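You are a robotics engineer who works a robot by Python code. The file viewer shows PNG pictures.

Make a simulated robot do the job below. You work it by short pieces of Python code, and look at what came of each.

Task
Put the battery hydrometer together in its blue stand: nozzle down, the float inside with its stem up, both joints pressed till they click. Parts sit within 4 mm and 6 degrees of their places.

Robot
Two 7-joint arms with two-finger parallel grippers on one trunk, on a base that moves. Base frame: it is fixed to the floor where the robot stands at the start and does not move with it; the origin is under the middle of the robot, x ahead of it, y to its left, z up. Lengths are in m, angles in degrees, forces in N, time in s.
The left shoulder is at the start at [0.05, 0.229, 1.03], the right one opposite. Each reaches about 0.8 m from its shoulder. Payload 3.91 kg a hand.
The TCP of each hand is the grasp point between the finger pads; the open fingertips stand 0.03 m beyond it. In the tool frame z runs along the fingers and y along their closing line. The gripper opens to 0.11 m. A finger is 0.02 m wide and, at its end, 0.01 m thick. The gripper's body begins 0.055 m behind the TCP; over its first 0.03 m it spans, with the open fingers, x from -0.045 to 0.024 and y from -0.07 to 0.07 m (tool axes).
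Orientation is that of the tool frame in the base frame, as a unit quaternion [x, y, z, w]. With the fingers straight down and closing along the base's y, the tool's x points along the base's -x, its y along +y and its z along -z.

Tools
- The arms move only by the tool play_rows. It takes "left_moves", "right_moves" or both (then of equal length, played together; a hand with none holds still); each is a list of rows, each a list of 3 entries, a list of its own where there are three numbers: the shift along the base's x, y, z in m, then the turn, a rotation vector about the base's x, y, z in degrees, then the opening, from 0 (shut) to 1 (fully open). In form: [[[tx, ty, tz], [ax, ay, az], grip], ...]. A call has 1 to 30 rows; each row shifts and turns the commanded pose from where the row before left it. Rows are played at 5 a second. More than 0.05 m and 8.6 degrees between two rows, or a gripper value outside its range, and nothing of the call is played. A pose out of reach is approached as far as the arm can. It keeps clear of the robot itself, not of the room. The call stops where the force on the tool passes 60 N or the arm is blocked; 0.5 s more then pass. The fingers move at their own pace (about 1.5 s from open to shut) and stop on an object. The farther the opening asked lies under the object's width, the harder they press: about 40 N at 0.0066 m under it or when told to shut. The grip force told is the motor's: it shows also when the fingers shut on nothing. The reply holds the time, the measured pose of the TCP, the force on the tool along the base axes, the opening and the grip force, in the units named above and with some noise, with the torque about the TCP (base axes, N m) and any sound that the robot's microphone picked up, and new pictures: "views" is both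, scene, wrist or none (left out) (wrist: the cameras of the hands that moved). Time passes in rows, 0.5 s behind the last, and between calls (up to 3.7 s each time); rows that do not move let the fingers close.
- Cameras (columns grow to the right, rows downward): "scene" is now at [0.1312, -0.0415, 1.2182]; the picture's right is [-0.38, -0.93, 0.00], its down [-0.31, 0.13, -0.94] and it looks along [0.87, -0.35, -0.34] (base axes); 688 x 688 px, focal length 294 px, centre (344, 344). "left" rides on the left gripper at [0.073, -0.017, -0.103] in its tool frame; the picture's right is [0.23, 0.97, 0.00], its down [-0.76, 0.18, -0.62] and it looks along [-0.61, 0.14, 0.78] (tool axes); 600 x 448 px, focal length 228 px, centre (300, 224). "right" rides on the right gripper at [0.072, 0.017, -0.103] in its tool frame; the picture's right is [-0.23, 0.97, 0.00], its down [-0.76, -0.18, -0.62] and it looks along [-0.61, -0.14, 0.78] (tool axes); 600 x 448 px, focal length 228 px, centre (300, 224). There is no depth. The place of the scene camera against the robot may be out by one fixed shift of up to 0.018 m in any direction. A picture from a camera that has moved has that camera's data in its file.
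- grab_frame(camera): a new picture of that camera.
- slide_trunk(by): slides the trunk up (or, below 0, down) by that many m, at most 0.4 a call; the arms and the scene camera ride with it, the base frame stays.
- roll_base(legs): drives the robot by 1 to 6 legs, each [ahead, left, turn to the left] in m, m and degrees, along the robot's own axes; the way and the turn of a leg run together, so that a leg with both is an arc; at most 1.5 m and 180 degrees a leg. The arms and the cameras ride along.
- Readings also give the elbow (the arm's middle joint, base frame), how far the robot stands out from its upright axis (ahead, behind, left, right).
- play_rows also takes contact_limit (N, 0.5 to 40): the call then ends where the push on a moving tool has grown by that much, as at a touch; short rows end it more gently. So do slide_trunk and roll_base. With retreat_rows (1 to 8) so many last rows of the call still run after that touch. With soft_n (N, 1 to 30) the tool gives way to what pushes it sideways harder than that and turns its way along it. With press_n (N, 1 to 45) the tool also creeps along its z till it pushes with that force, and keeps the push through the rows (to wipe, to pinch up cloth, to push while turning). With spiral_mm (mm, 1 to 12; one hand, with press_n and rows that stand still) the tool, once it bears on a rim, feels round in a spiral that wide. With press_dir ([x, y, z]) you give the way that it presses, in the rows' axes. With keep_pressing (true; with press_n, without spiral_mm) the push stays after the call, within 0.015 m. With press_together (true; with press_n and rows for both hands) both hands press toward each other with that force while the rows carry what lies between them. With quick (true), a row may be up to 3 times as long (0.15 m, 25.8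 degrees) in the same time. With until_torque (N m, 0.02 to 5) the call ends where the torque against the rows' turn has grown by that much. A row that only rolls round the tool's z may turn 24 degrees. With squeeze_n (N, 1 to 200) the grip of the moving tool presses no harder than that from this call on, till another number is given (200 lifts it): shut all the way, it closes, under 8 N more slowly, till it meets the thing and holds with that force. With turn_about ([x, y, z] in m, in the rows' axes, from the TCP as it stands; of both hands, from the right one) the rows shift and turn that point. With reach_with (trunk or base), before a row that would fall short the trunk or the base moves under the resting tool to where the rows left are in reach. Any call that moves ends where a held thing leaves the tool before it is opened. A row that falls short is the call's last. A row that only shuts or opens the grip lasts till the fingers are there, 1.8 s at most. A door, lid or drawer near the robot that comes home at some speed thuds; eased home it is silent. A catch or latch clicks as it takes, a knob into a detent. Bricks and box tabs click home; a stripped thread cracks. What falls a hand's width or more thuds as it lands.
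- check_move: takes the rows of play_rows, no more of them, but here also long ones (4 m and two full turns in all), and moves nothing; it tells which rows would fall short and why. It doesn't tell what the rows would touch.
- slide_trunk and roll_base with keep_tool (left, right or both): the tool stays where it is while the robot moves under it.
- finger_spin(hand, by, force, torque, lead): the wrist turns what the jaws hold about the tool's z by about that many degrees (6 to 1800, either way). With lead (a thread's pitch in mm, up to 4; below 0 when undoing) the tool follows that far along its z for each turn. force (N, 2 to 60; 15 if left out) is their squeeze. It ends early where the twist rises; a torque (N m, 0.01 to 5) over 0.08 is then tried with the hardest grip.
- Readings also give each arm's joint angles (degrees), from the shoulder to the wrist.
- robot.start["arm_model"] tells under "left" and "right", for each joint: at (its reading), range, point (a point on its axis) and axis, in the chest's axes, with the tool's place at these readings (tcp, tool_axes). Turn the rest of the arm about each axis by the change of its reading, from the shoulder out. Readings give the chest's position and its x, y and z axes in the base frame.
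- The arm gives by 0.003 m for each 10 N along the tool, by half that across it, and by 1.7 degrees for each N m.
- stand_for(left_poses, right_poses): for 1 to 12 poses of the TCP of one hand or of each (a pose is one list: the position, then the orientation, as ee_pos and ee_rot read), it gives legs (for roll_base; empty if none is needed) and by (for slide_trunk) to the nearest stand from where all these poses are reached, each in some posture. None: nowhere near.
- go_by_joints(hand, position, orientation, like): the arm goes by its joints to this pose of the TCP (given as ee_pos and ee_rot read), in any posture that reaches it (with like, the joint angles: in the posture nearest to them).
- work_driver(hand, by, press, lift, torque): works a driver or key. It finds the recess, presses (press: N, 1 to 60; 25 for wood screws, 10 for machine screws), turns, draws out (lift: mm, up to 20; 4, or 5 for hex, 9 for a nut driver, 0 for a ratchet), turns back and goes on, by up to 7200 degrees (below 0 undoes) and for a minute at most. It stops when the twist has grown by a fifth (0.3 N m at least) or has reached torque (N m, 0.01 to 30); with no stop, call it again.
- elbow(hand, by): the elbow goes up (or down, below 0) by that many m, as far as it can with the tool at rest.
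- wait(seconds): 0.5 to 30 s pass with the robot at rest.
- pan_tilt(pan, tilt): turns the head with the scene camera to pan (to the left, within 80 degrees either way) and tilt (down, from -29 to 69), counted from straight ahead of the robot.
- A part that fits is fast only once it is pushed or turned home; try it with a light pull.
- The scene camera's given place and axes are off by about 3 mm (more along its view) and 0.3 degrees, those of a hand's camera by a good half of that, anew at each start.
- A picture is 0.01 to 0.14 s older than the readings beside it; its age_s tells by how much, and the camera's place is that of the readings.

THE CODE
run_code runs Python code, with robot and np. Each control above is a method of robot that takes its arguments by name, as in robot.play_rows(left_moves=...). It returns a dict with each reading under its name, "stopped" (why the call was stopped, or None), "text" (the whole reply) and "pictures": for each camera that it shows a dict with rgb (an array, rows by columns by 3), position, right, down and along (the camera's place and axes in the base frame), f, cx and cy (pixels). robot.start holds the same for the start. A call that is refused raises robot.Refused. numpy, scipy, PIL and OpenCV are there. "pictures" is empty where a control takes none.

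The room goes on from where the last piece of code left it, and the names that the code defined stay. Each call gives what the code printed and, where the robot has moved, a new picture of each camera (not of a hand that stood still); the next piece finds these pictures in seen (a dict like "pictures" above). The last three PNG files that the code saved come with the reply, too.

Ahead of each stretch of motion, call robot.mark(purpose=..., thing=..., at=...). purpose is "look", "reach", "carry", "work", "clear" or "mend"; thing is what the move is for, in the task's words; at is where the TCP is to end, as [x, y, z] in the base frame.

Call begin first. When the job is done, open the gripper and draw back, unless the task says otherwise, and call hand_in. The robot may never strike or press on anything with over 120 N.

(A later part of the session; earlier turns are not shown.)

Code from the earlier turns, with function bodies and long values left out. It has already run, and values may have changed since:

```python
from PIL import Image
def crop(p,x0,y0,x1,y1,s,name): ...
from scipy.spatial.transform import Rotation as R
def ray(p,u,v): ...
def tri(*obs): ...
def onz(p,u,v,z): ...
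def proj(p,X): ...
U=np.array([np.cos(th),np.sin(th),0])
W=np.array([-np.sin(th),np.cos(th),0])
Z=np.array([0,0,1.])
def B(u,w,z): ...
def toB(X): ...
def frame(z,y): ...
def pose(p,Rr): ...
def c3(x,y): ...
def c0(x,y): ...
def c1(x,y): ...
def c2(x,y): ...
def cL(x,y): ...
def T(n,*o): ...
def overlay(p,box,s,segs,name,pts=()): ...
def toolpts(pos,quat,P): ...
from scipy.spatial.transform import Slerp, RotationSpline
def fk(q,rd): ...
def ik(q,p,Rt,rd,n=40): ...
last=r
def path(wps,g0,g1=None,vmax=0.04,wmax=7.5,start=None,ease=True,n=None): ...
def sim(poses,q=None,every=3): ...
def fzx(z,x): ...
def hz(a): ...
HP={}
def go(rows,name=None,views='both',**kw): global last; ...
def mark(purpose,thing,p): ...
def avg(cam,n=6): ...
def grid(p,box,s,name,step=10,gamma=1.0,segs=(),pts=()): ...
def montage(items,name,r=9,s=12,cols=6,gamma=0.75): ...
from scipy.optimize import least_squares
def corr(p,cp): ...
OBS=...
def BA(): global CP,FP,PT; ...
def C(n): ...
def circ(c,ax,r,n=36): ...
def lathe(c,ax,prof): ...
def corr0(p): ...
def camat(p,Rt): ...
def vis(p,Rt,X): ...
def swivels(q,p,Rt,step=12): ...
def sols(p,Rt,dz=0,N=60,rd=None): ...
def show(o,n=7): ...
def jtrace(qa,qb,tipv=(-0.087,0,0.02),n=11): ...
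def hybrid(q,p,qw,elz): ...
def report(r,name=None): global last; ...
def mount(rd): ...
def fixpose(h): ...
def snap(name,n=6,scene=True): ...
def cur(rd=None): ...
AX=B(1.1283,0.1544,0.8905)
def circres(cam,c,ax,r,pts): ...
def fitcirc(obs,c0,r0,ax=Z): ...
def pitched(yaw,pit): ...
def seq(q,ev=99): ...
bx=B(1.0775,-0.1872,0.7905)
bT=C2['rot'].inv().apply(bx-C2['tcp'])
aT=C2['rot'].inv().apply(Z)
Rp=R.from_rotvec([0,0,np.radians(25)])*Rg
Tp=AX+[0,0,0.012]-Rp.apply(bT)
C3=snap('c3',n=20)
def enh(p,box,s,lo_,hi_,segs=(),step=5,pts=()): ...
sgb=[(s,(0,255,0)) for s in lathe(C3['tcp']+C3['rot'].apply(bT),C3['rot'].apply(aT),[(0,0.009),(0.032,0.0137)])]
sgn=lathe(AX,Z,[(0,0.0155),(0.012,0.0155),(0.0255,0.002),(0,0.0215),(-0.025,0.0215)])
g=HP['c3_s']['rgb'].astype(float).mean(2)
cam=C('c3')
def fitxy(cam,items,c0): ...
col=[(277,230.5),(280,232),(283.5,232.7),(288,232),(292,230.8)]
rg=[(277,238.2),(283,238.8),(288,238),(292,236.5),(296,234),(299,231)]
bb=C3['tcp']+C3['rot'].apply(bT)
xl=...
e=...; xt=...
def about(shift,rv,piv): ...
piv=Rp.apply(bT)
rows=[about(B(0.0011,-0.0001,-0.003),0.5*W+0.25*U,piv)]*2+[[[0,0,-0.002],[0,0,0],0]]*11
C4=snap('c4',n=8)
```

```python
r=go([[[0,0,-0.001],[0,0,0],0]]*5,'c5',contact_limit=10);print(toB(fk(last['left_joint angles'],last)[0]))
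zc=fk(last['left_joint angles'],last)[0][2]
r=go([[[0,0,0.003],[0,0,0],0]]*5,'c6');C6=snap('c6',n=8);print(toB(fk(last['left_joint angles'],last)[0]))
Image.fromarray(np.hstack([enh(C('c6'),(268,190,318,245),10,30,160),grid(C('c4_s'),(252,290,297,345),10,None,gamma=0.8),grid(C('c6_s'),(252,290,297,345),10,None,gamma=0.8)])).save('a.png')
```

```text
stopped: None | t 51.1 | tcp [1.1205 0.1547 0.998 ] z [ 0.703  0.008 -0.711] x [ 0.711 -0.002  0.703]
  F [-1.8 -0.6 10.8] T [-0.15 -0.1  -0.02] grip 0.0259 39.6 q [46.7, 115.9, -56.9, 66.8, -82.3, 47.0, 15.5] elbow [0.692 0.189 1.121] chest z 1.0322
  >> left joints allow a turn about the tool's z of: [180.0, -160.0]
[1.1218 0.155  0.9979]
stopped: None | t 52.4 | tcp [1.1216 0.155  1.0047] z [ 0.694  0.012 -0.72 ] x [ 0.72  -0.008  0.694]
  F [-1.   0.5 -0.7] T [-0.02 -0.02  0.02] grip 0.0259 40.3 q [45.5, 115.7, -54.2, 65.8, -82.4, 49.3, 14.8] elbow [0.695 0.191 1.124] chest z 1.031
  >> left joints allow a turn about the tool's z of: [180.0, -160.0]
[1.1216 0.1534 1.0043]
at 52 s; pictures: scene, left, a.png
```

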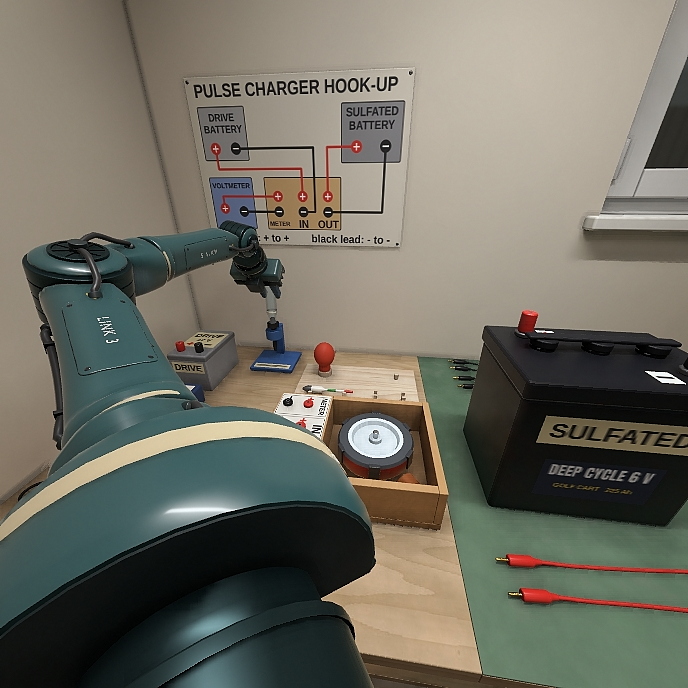

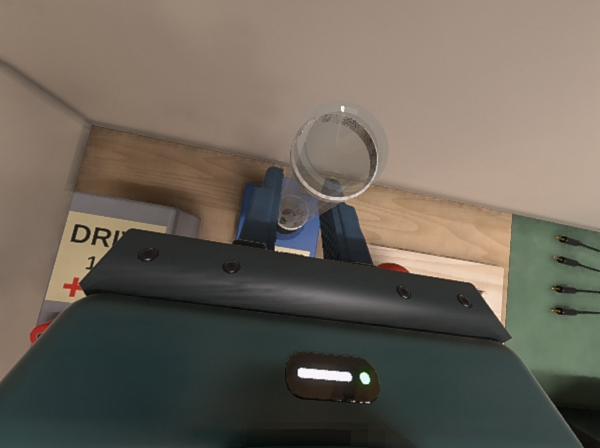

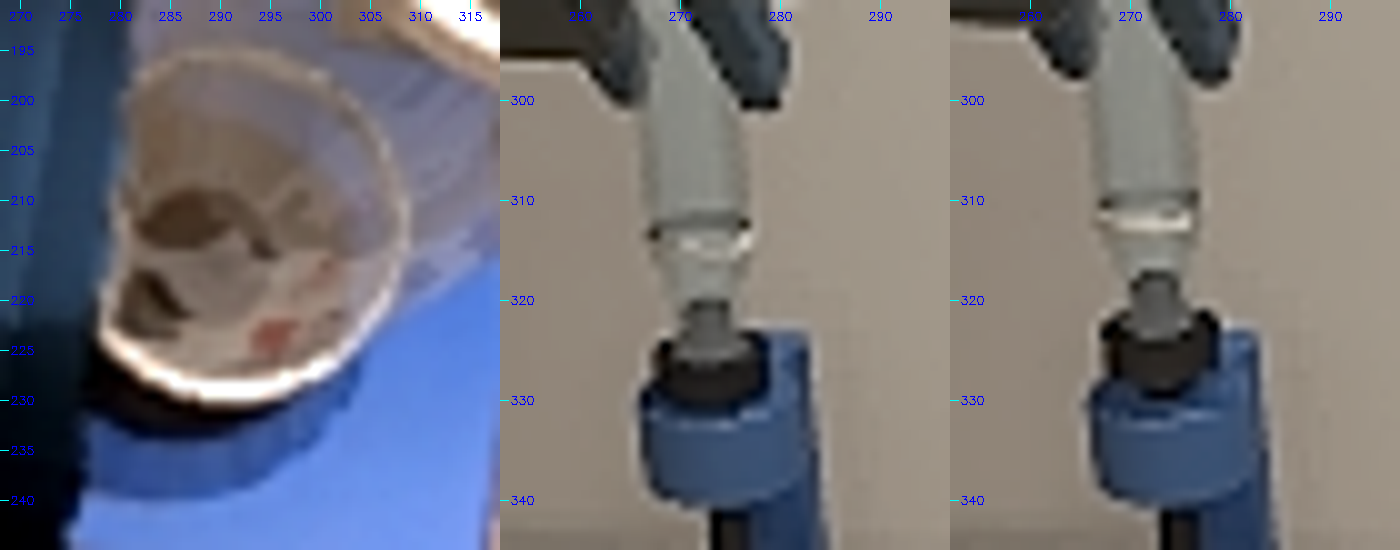

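```python
r=go([[[0,0,-0.003],[0,0,0],0]]*2+[[[0,0,-0.0015],[0,0,0],0]],'c7');print(toB(fk(last['left_joint angles'],last)[0]))
a=np.radians(30);Rf=fzx(-Z*np.cos(a)+W*np.sin(a),-W)
ftip=B(0.978,-0.0785,0.8012)            # middle of the fingertips' ends
Tf=ftip-Rf.apply([0,0,0.03]);print(toB(Tf))
p0=B(1.1214,0.1540,0.997);Rc=cur()[1]
sl=Slerp([0,1],R.concatenate([Rc,Rf]))
pref=Tf+B(0,-0.008,0.05)
rows,poses=path([(p0+B(-0.05,0,0.004),Rc),(B(1.02,0.10,0.995),sl(0.2)),(B(0.99,-0.02,0.96),sl(0.65)),(pref,Rf)],0.45,0.3,vmax=0.04,start=(p0,Rc))
for i in range(3):rows[i][2]=0.45
rows=[[[0,0,0],[0,0,0],0.45]]+rows
q=sim(poses);print(len(rows),robot.check_move(left_moves=rows)['text'])
```

```text
stopped: None | t 53.7 | tcp [1.1209 0.1541 0.997 ] z [ 0.697  0.011 -0.717] x [ 0.717 -0.007  0.697]
  F [-1.1 -0.4  2.6] T [-0.02 -0.14  0.  ] grip 0.0259 40.0 q [46.0, 115.8, -56.0, 66.6, -82.5, 47.7, 15.4] elbow [0.692 0.193 1.123] chest z 1.0311
  >> left joints allow a turn about the tool's z of: [180.0, -160.0]
[1.1213 0.1536 0.9973]
[ 0.978  -0.0935  0.8272]
0 [1.106 0.154 0.999] [ 47. 119. -59.  71. -82.  47.  18.] err 0.0000 elbow [0.68 0.2  1.13] wrist [0.97 0.15 1.13]
3 [1.036 0.13  0.999] [ 49. 129. -61.  88. -80.  51.  15.] err 0.0000 elbow [0.63 0.21 1.16] wrist [0.92 0.13 1.15]
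6 [1.01  0.073 0.99 ] [ 41. 127. -51.  92. -79.  64.   4.] err 0.0000 elbow [0.65 0.2  1.17] wrist [0.92 0.07 1.16]
9 [0.997 0.022 0.977] [ 29. 120. -37.  90. -79.  77.  -6.] err 0.0000 elbow [0.69 0.17 1.17] wrist [0.94 0.   1.16]
12 [ 0.989 -0.027  0.956] [  9. 114. -16.  86. -81.  89. -16.] err 0.0000 elbow [0.74 0.13 1.15] wrist [ 0.96 -0.07  1.14]
15 [ 0.981 -0.072  0.916] [-21. 116.   4.  82. -79.  92. -27.] err 0.0000 elbow [0.77 0.07 1.15] wrist [ 0.97 -0.15  1.09]
18 [ 0.978 -0.102  0.877] [-40. 123.  12.  77. -74.  90. -36.] err 0.0000 elbow [0.79 0.01 1.15] wrist [ 0.98 -0.2   1.04]
20 every row is in reach
at 54 s; pictures: scene, left
```

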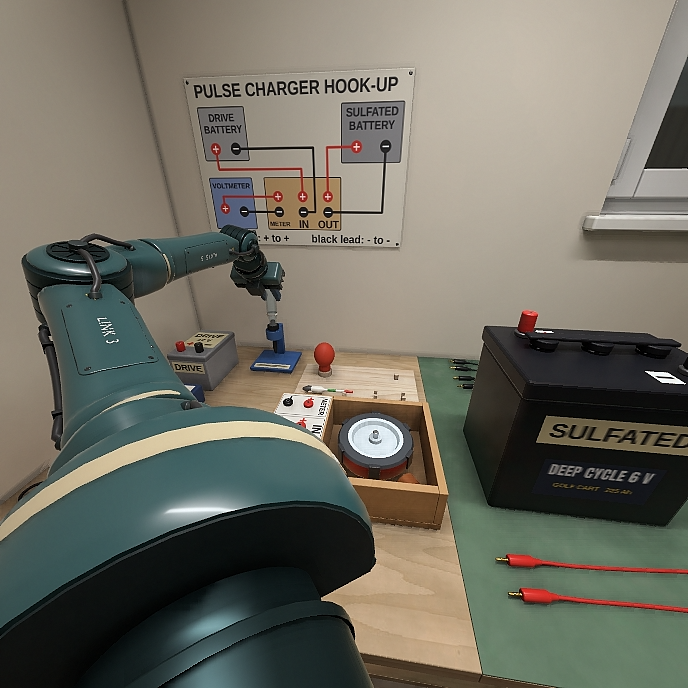

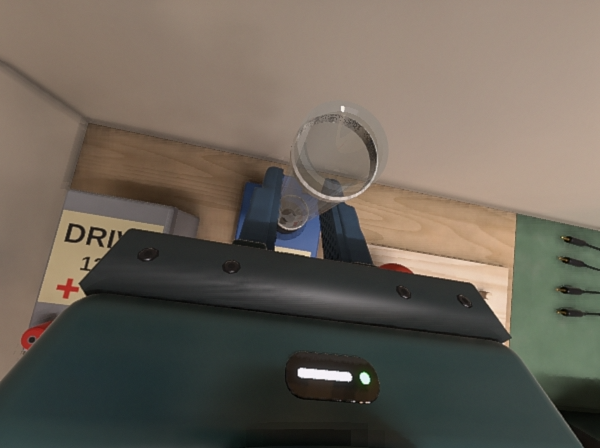

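```python
mark('clear','glass barrel',p0+B(-0.05,0,0.004))
r=go(rows[:1],'c8');C8=snap('c8',n=6)
mark('reach','float',Tf)
r=go(rows[1:],'d1');D1=snap('d1',n=10);print(toB(D1['tcp']),toB(fk(last['left_joint angles'],last)[0]),toB(pref))
FL=[(0,0.0005),(0.008,0.006),(0.02,0.008),(0.045,0.008),(0.053,0.003),(0.12,0.003)]
ftp=B(0.9768,0.037,0.809);fax=PT['fl_end']-PT['fl_tip'];fax/=np.linalg.norm(fax)
Image.fromarray(np.hstack([grid(C('d1'),(250,130,350,265),7,None,gamma=0.8),grid(C('d1'),(250,130,350,265),7,None,gamma=0.8,segs=lathe(ftp,fax,FL))])).save('a.png')
grid(C('d1_s'),(245,250,305,380),7,'b.png',gamma=0.8);
```

```text
stopped: None | t 54.7 | tcp [1.1221 0.1524 0.9958] z [ 0.693  0.01  -0.721] x [ 0.721 -0.006  0.693]
  F [-0.5 -0.9  0. ] T [-0.02  0.02  0.01] grip 0.05 0.1 q [45.9, 115.7, -56.0, 66.4, -82.2, 48.1, 15.2] elbow [0.692 0.189 1.122] chest z 1.031
  >> left joints allow a turn about the tool's z of: [180.0, -160.0]
stopped: None | t 59.7 | tcp [ 0.9781 -0.1015  0.8773] z [-0.003  0.501 -0.865] x [-0.002 -0.865 -0.501]
  F [ 0.5 -0.5  0.2] T [-0.04  0.02  0.02] grip 0.0328 0.1 q [-40.4, 123.3, 11.5, 77.2, -74.0, 90.3, -36.3] elbow [0.789 0.005 1.149] chest z 1.0318
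  >> left joints allow a turn about the tool's z of: [130.0, -220.0]
[ 0.9781 -0.1015  0.8773] [ 0.9785 -0.102   0.8764] [ 0.978  -0.1015  0.8772]
at 60 s; pictures: scene, left, a.png, b.png
```

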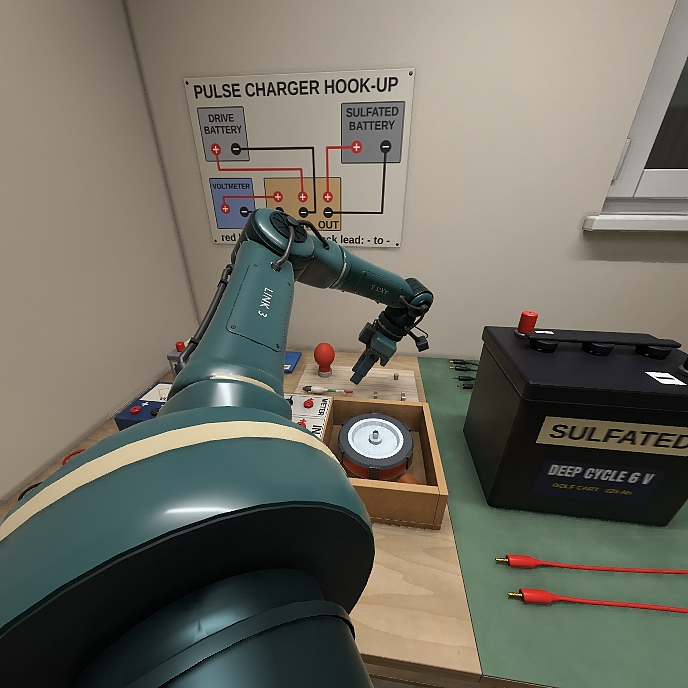

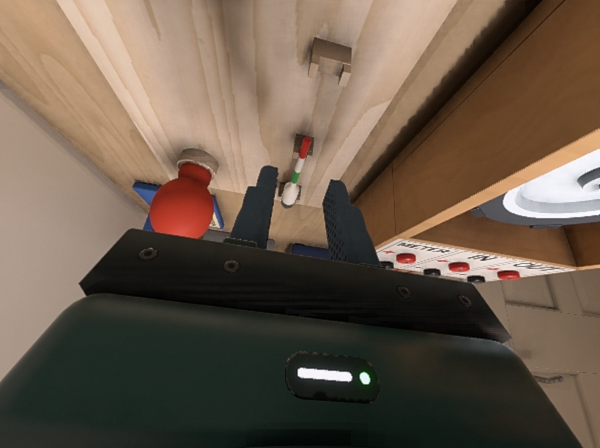

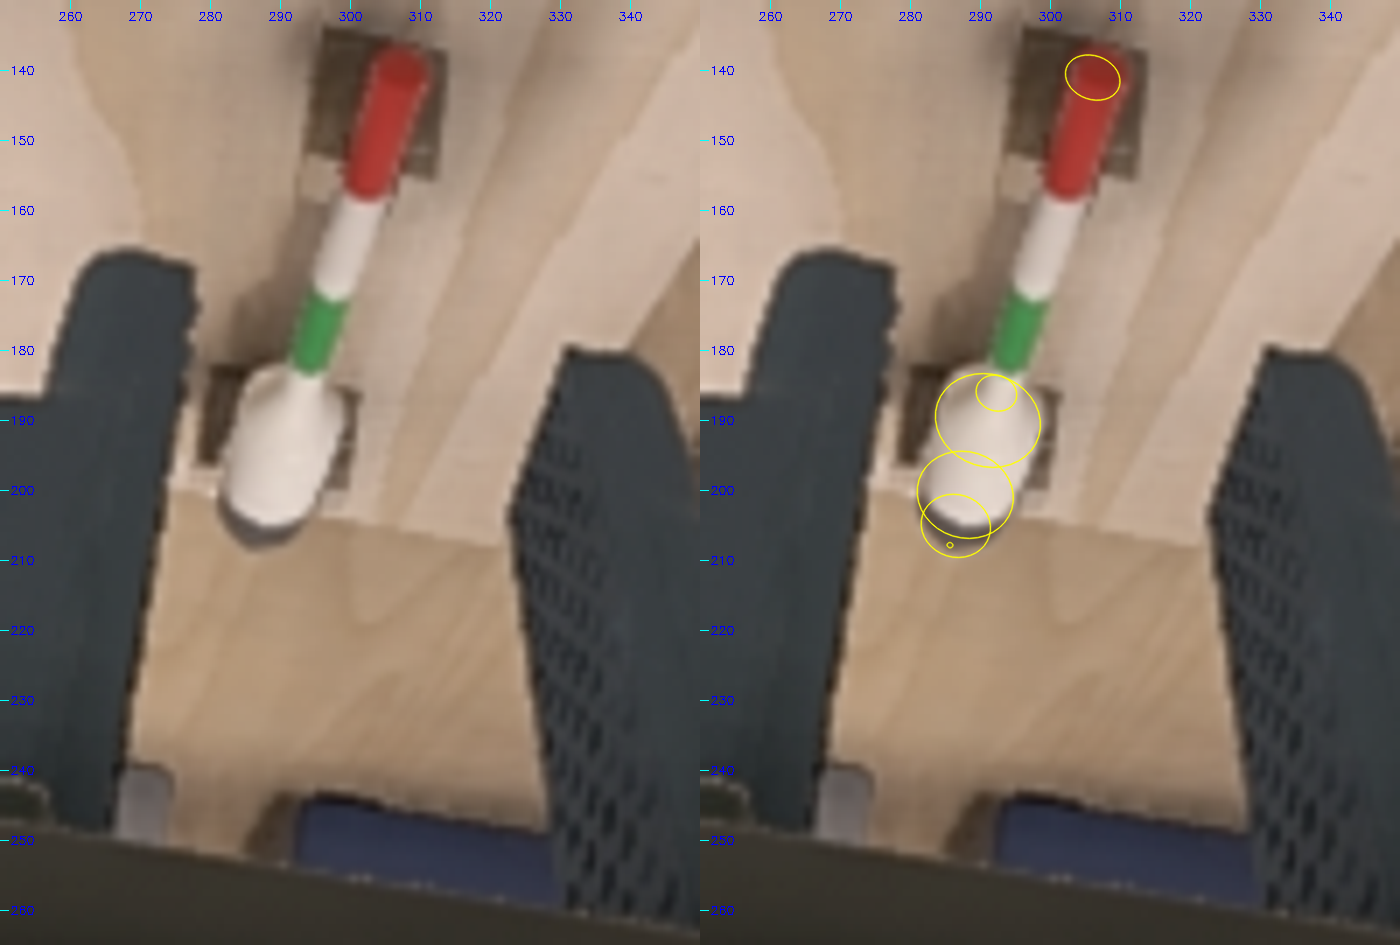

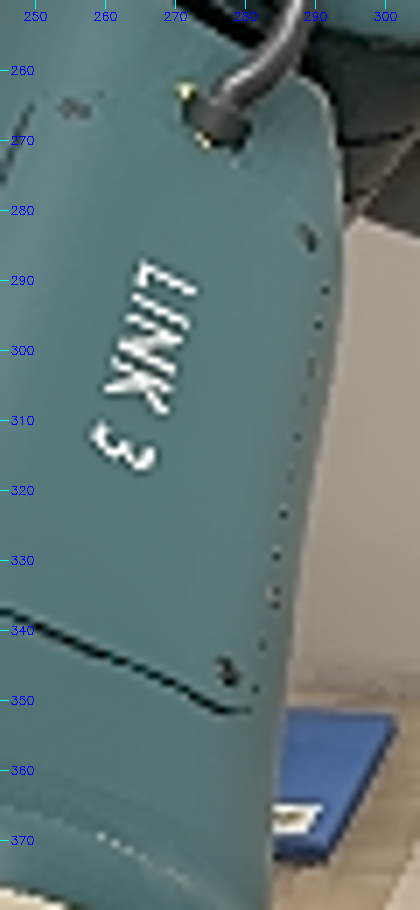

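```python
OBS['fl_end'].append(('d1',307,139.8))
OBS['fl_rw']=[('d1',302.4,156.2),('a1',287.9,185.9),('a1_s',344.3,390.8)]
OBS['fl_gw']=[('d1',294.3,181.2),('a1',285.2,206.2),('a1_s',327.3,389.6)]
BA()
for z in(0.790,0.792):print([toB(onz(C('d1'),u,v,z)) for u,v in((296.2,134),(314,137))])
for u,v in((292.7,152),(312.5,155.5),(292.5,158.5)):
    o,d=ray(C('d1'),u,v);print([toB(o+d*((w-o@W)/(d@W))) for w in(-0.066,-0.062,-0.058)])
grid(C('d1_s'),(295,372,385,402),15,'a.png',step=5,gamma=0.8,pts=[B(0.978,w,0.80) for w in(-0.083,-0.066,-0.056)]);
```

```text
hand mm [-1.1183 -1.7102 -2.8144] +- [0.3468 0.2628 0.4728] deg [0.5555 0.1477 0.1984] 
scene mm [-6.7767  5.224   2.0203] deg [-0.1124  0.1296 -0.3144] fing [0.0092 0.0296 0.001 ] rms 0.6514452832701069 max 3.2316095661874074
trayBR [ 1.1268 -0.2368  0.7906] [1.2 0.4 1.5]
trayFR [ 0.9292 -0.2381  0.7908] [0.5 0.5 1.4]
boxBRt [ 0.8904 -0.2371  0.8608] [0.4 0.4 0.5]
boxBRin [ 0.8785 -0.225   0.8608] [0.4 0.4 0.4]
axle [ 0.8051 -0.1393  0.8523] [0.5 0.7 0.5]
tip [ 0.9771 -0.1052  0.8112] [0.5 0.8 1.1]
fl_end [ 0.9777 -0.0832  0.8087] [0.4 0.8 0.9]
fl_tip [0.9766 0.037  0.8086] [1.4 1.1 1.6]
boxfoot [ 0.889  -0.2368  0.7831] [0.6 0.6 1.2]
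rest1 [ 0.9899 -0.2026  0.7867] [0.6 1.8 5.1]
rest2 [ 0.9664 -0.2025  0.7864] [0.3 1.9 4.5]
plugend [ 0.9783 -0.2058  0.8117] [0.3 0.5 1. ]
hole [1.1297 0.1535 0.89  ] [1.8 0.5 1.5]
postBR [1.1765 0.1429 0.8894] [5.7 0.7 3.9]
postBL [1.1773 0.1667 0.8878] [1.5 0.5 1. ]
screw [ 1.2248 -0.1687  1.1095] [1.7 2.2 0.6]
mat [ 1.2266 -0.2572  0.7837] [1.6 2.1 2.2]
fl_rw [ 0.9771 -0.0634  0.8085] [0.5 0.9 0.9]
fl_gw [ 0.9769 -0.0235  0.8081] [0.6 0.9 0.9]
[array([ 0.985 , -0.0671,  0.79  ]), array([ 0.9698, -0.0684,  0.79  ])]
[array([ 0.9852, -0.0692,  0.792 ]), array([ 0.9702, -0.0705,  0.792 ])]
[array([ 0.9857, -0.066 ,  0.8083]), array([ 0.9854, -0.062 ,  0.805 ]), array([ 0.9851, -0.058 ,  0.8017])]
[array([ 0.969 , -0.066 ,  0.8074]), array([ 0.9683, -0.062 ,  0.8041]), array([ 0.9675, -0.058 ,  0.8008])]
[array([ 0.985 , -0.066 ,  0.8148]), array([ 0.9847, -0.062 ,  0.8116]), array([ 0.9844, -0.058 ,  0.8085])]
at 60 s; pictures: a.png
```

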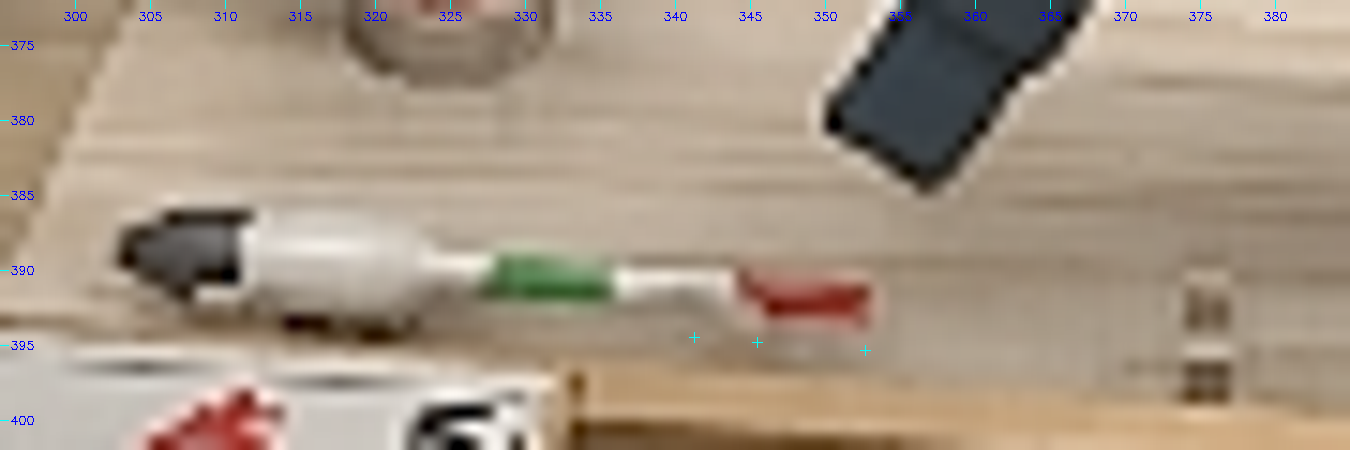

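```python
Rf2=R.from_rotvec([0,0,np.radians(0.5)])*Rf
ftip=B(0.9776,-0.0797,0.8007);Tf=ftip-Rf2.apply([0,0,0.03])
rows,poses=path([(Tf,Rf2)],0.3,0.16,vmax=0.016,start=(pref,Rf))
r=go(rows+[[[0,0,0],[0,0,0],0.0]],'d2',squeeze_n=18);D2=snap('d2',n=10);print(toB(D2['tcp']),toB(fk(last['left_joint angles'],last)[0]),toB(Tf))
ftp=PT['fl_tip'];fax=PT['fl_end']-PT['fl_tip'];fax/=np.linalg.norm(fax)
Image.fromarray(np.hstack([grid(C('d2'),(260,150,345,265),8,None,gamma=0.7),grid(C('d2'),(260,150,345,265),8,None,gamma=0.7,segs=lathe(ftp,fax,FL))])).save('a.png')
grid(C('d2_s'),(295,365,385,405),15,'b.png',step=5,gamma=0.8);
```

```text
stopped: None | t 62.9 | tcp [ 0.9795 -0.0945  0.8279] z [-0.011  0.502 -0.865] x [ 0.006 -0.865 -0.502]
  F [-0.1 -0.9 -0.4] T [ 0.02 -0.02  0.02] grip 0.0047 16.9 q [-46.9, 122.2, 11.6, 77.1, -74.4, 84.2, -34.3] elbow [ 0.794 -0.001  1.134] chest z 1.0318
  >> left joints allow a turn about the tool's z of: [140.0, -220.0]
[ 0.9795 -0.0945  0.8279] [ 0.9787 -0.0945  0.8274] [ 0.9777 -0.0947  0.8267]
at 63 s; pictures: scene, left, a.png, b.png
```

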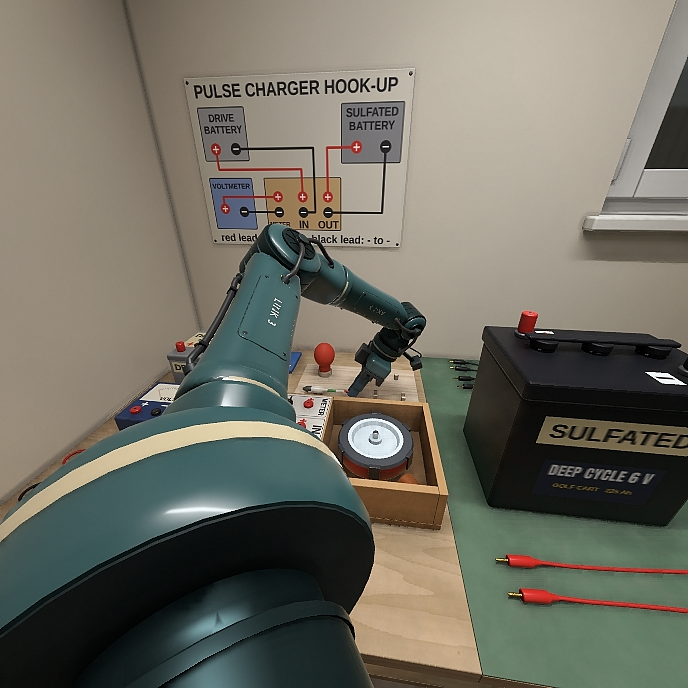

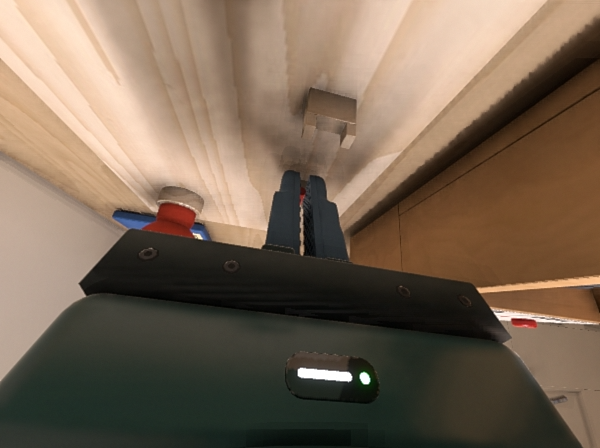

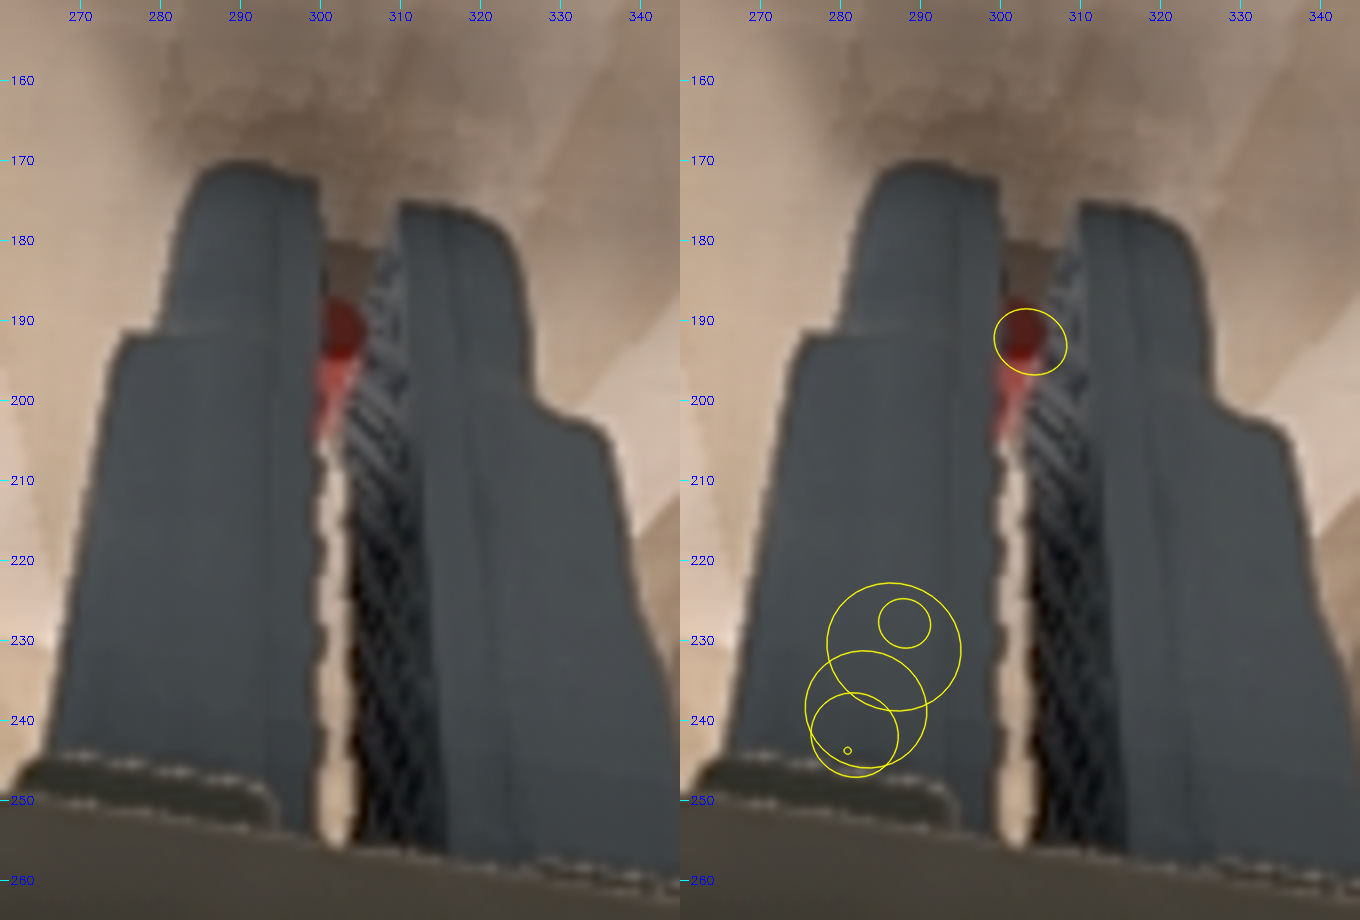

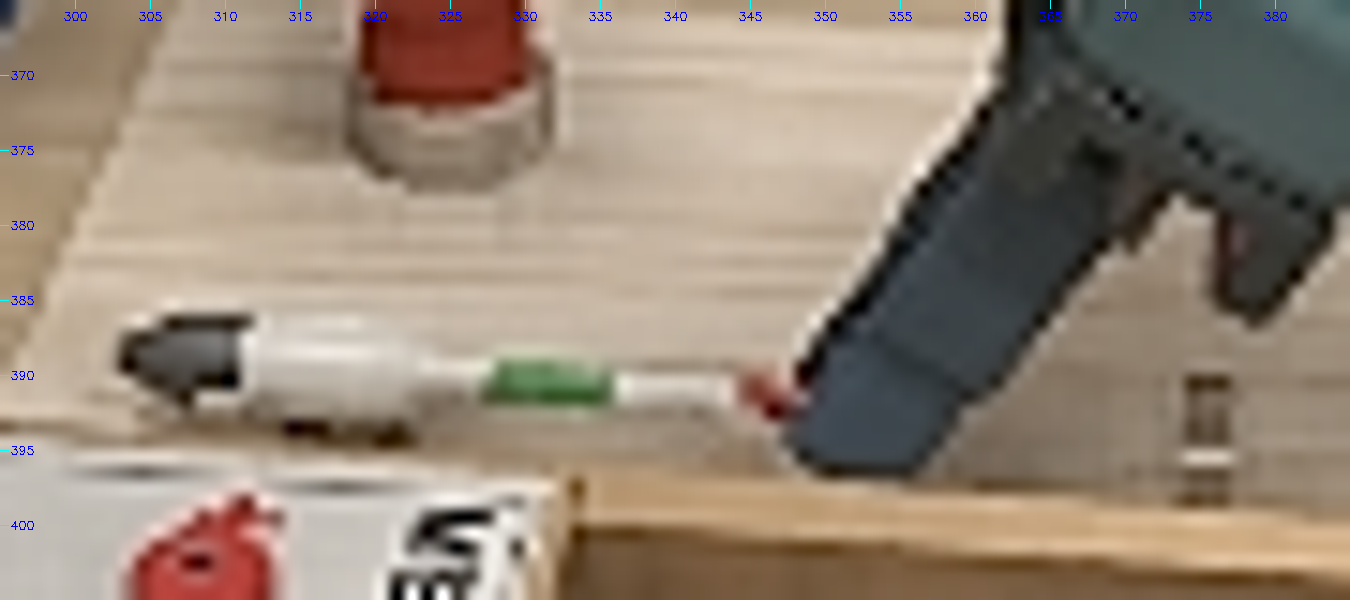

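```python
T2=B(0.9781,-0.0946,0.8271)
fE=Rf2.inv().apply(PT['fl_end']-T2);fE[1]=0;fA=Rf2.inv().apply(-fax);fA[1]=0;fA/=np.linalg.norm(fA);print(fE,fA)
mark('carry','float',B(1.11,0.154,1.09))
rows=[[[0,0,dz],[0,0,0],0] for dz in(0.004,0.009,0.013,0.009)]
r=go(rows,'d3');D3=snap('d3',n=8)
def flseg(h,E=None,A=None):
    E=fE if E is None else E;A=fA if A is None else A
    return lathe(h['tcp']+h['rot'].apply(E+0.12*A),-h['rot'].apply(A),FL)
grid(C('d3_s'),(290,355,380,405),15,'b.png',step=5,gamma=0.8,segs=flseg(D3));
```

```text
[-0.0007  0.      0.0217] [-0.8656  0.      0.5008]
stopped: None | t 64.2 | tcp [ 0.9795 -0.0952  0.8632] z [-0.008  0.502 -0.865] x [ 0.006 -0.865 -0.502]
  F [0.2 0.8 0.2] T [-0.   -0.02  0.  ] grip 0.0047 17.1 q [-41.3, 122.6, 10.4, 77.4, -74.1, 88.4, -35.8] elbow [0.789 0.006 1.148] chest z 1.0318
  >> left joints allow a turn about the tool's z of: [130.0, -220.0]
at 64 s; pictures: scene, left, b.png
```

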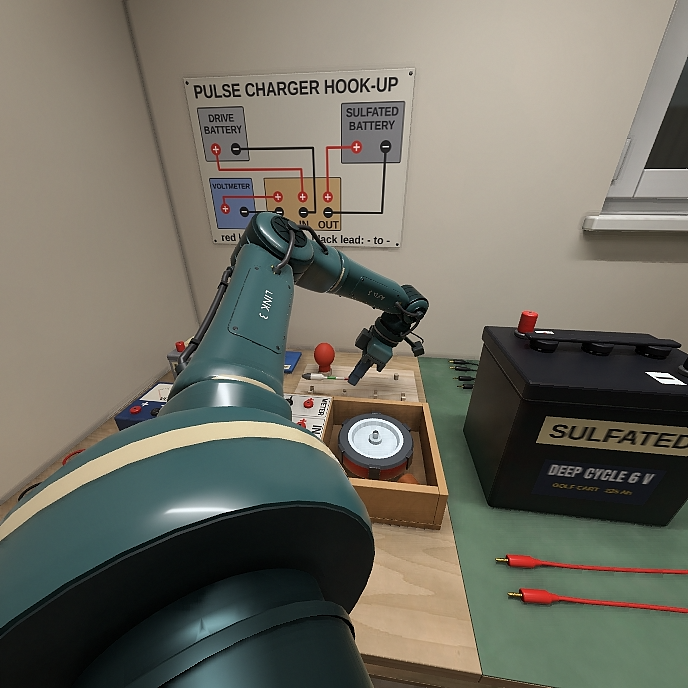

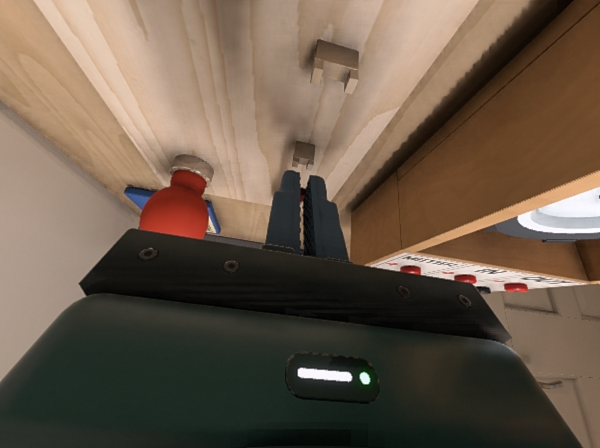

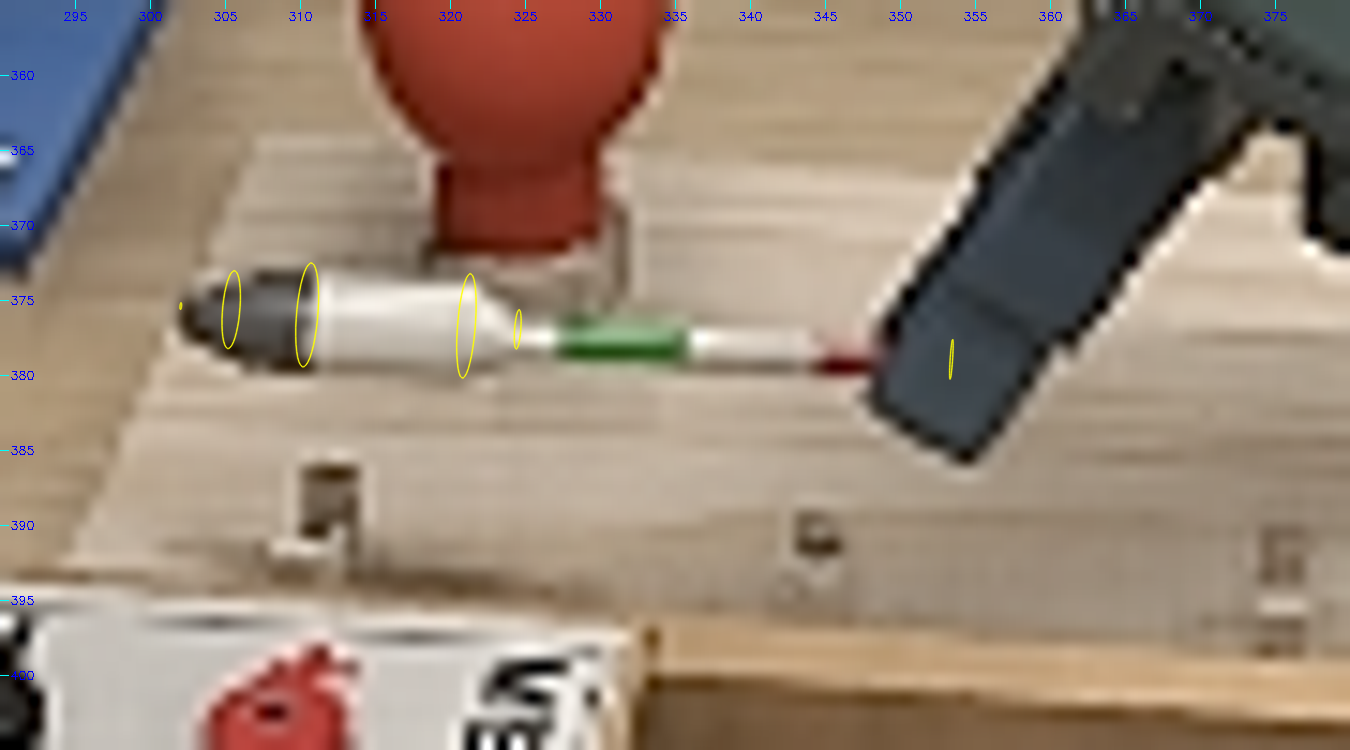

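```python
MO=B(1.1302,0.1542,1.063)
Rp=pitched(0,np.degrees(np.arctan2(fA[2],-fA[0])));print(toB(Rp.apply(fA)))
fT=fE+0.12*fA
Tab=MO+[0,0,0.014]-Rp.apply(fT)
p0=T2+[0,0,0.035];sl=Slerp([0,1],R.concatenate([Rf2,Rp]))
rows,poses=path([(B(0.982,-0.08,0.95),sl(0.13)),(B(1.005,0.0,1.10),sl(0.55)),(B(1.065,0.105,1.205),sl(0.92)),(Tab,Rp)],0,vmax=0.035,wmax=6.5,start=(p0,Rf2))
for p,Rt in poses[::2]+poses[-1:]:print(toB(p+Rt.apply(fT)).round(3),end=' ')
print();q=sim(poses,every=4);print(len(rows),robot.check_move(left_moves=rows)['text'])
r=go(rows,'d4');D4=snap('d4',n=10);print(toB(D4['tcp']),toB(fk(last['left_joint angles'],last)[0]),toB(Tab))
sg=flseg(D4)+[(s,(0,255,0)) for s in lathe(MO,Z,[(0,0.014),(-0.008,0.014),(-0.127,0.014)])]
Image.fromarray(np.hstack([grid(C('d4_s'),(240,205,300,345),7,None,gamma=0.8),grid(C('d4_s'),(240,205,300,345),7,None,gamma=0.8,segs=sg),grid(C('d4'),(245,150,335,290),7,None,gamma=0.8,segs=sg)])).save('a.png')
```

```text
[ 0. -0. -1.]
[0.975 0.038 0.854] [0.967 0.043 0.898] [0.961 0.05  0.93 ] [0.959 0.057 0.951] [0.962 0.064 0.969] [0.97  0.07  0.986] [0.983 0.077 1.007] [1.004 0.085 1.034] [1.033 0.098 1.059] [1.07  0.116 1.073] [1.119 0.147 1.077] [1.13  0.154 1.077] 
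0 [ 0.979 -0.093  0.875] [-37. 122.   9.  79. -75.  89. -34.] err 0.0000 elbow [0.78 0.02 1.15] wrist [ 0.98 -0.18  1.04]
4 [ 0.985 -0.07   0.982] [ -7. 117.   1.  83. -79.  95. -24.] err 0.0000 elbow [0.75 0.09 1.17] wrist [ 0.96 -0.13  1.16]
8 [ 0.995 -0.032  1.055] [ 19. 115.  -9.  85. -84.  94. -12.] err 0.0000 elbow [0.72 0.14 1.16] wrist [ 0.94 -0.05  1.23]
12 [1.011 0.014 1.121] [ 37. 118. -17.  84. -88.  88.  -2.] err 0.0000 elbow [0.69 0.18 1.15] wrist [0.91 0.02 1.28]
16 [1.041 0.07  1.189] [ 43. 119. -16.  76. -93.  80.   7.] err 0.0000 elbow [0.68 0.19 1.15] wrist [0.9  0.08 1.32]
20 [1.103 0.145 1.208] [  43.  115.  -16.   60. -100.   67.   10.] err 0.0000 elbow [0.69 0.18 1.14] wrist [0.94 0.15 1.31]
21 [1.112 0.154 1.208] [  41.  114.  -14.   57. -100.   65.    9.] err 0.0000 elbow [0.7  0.18 1.14] wrist [0.95 0.15 1.3 ]
22 every row is in reach
stopped: None | t 69.0 | tcp [1.1135 0.1541 1.208 ] z [ 0.864 -0.001 -0.504] x [ 0.504 -0.004  0.864]
  F [ 1.  -0.6  0.3] T [-0.02 -0.01  0.01] grip 0.0047 16.9 q [40.6, 113.1, -12.4, 56.4, -100.8, 65.6, 8.8] elbow [0.704 0.178 1.134] chest z 1.0314
  >> left joints allow a turn about the tool's z of: [180.0, -170.0]
[1.1135 0.1541 1.208 ] [1.1132 0.1554 1.2081] [1.1118 0.1542 1.2084]
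at 69 s; pictures: scene, left, a.png
```

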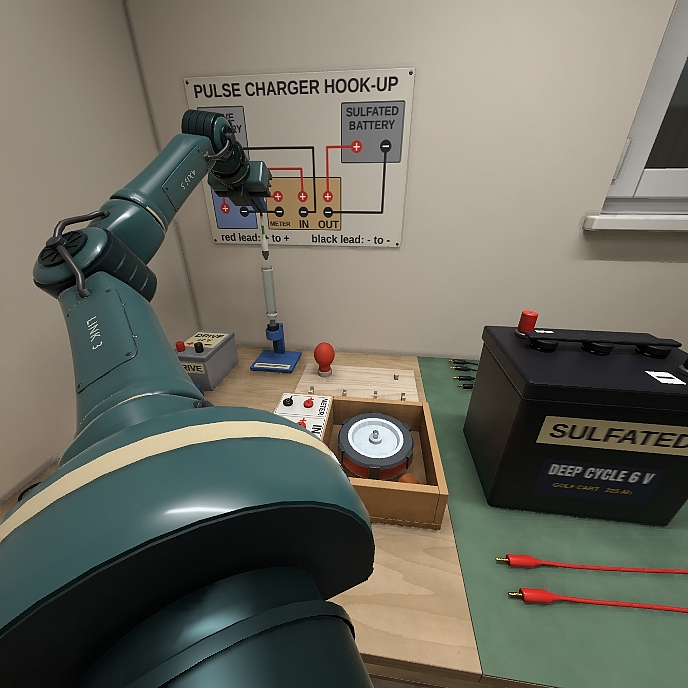

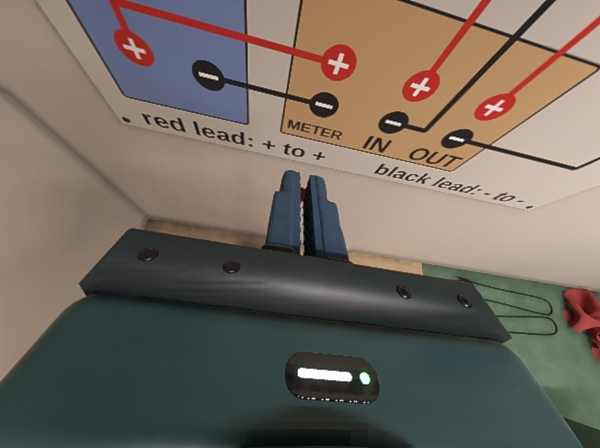

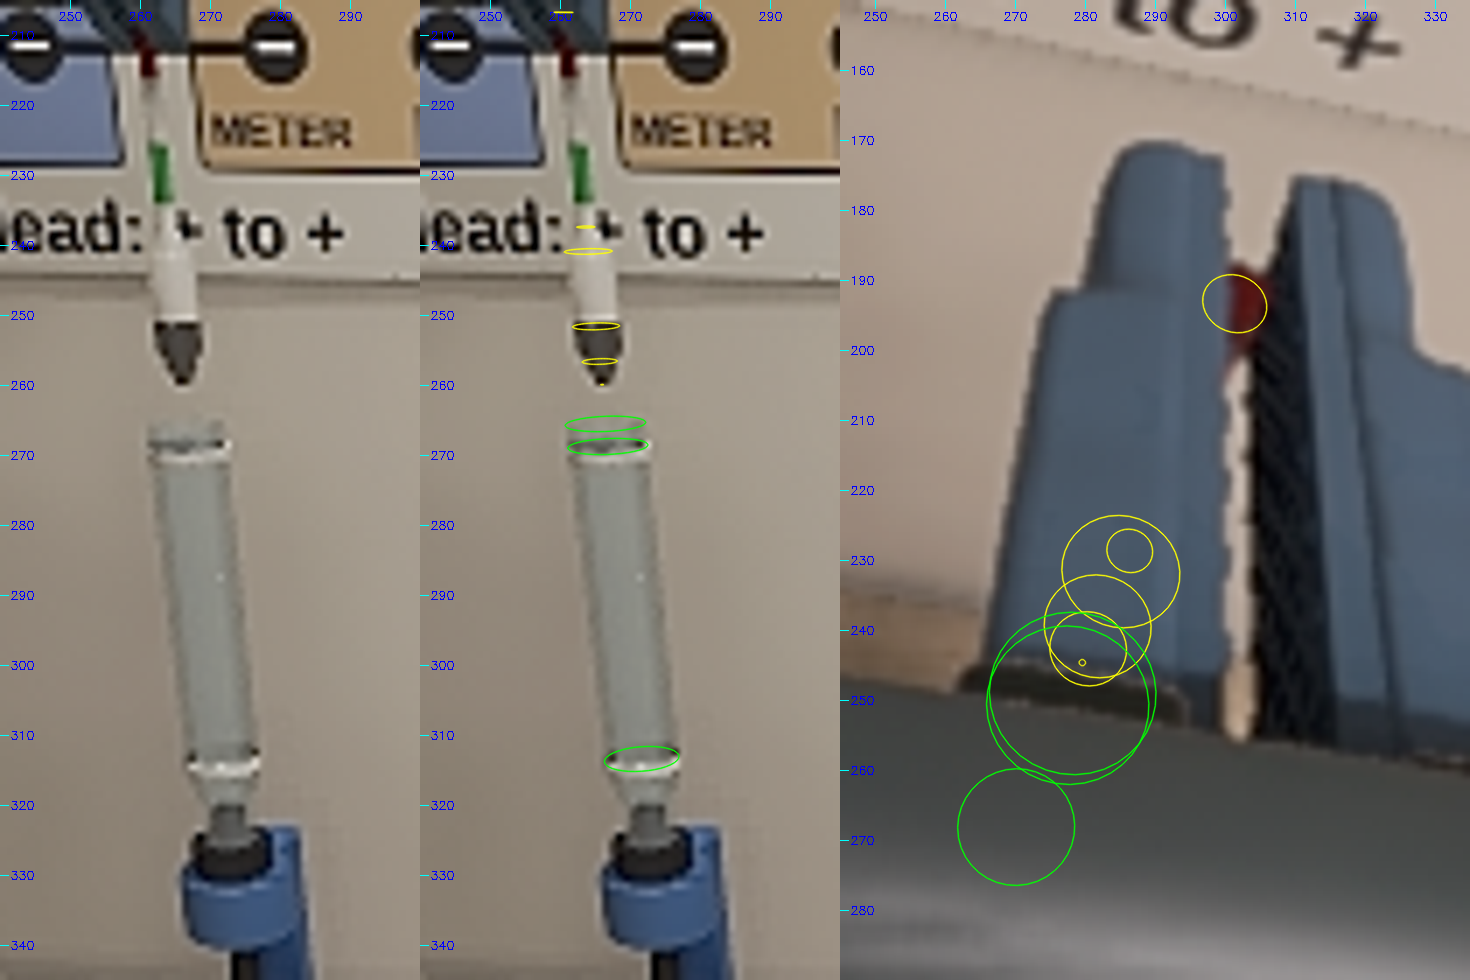

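```python
rows=[[(B(-0.0007,-0.0002,-0.005)).tolist(),[0,0,0],0]]*2+[[[0,0,-0.005],[0,0,0],0]]*20+[[[0,0,-0.004],[0,0,0],0],[[0,0,-0.003],[0,0,0],0]]
r=go(rows,'d5',contact_limit=3.5);D5=snap('d5',n=10);print(toB(D5['tcp']),toB(fk(last['left_joint angles'],last)[0]))
sg=[(s,(0,255,0)) for s in lathe(MO,Z,[(0,0.014),(-0.008,0.014)])]
Image.fromarray(np.hstack([grid(C('d5_s'),(245,240,295,340),10,None,gamma=0.8),grid(C('d5'),(255,160,345,260),10,None,gamma=0.8,segs=sg)])).save('a.png')
```

```text
stopped: None | t 74.2 | tcp [1.1106 0.1544 1.0923] z [ 0.864 -0.004 -0.504] x [0.504 0.002 0.864]
  F [-0.5  0.4  0. ] T [0.01 0.   0.01] grip 0.0047 17.2 q [68.0, 117.0, -53.1, 75.0, -102.8, 51.6, 20.3] elbow [0.671 0.216 1.086] chest z 1.0295
  >> left joints allow a turn about the tool's z of: [190.0, -160.0]
[1.1106 0.1544 1.0923] [1.1111 0.1536 1.0914]
at 74 s; pictures: scene, left, a.png
```

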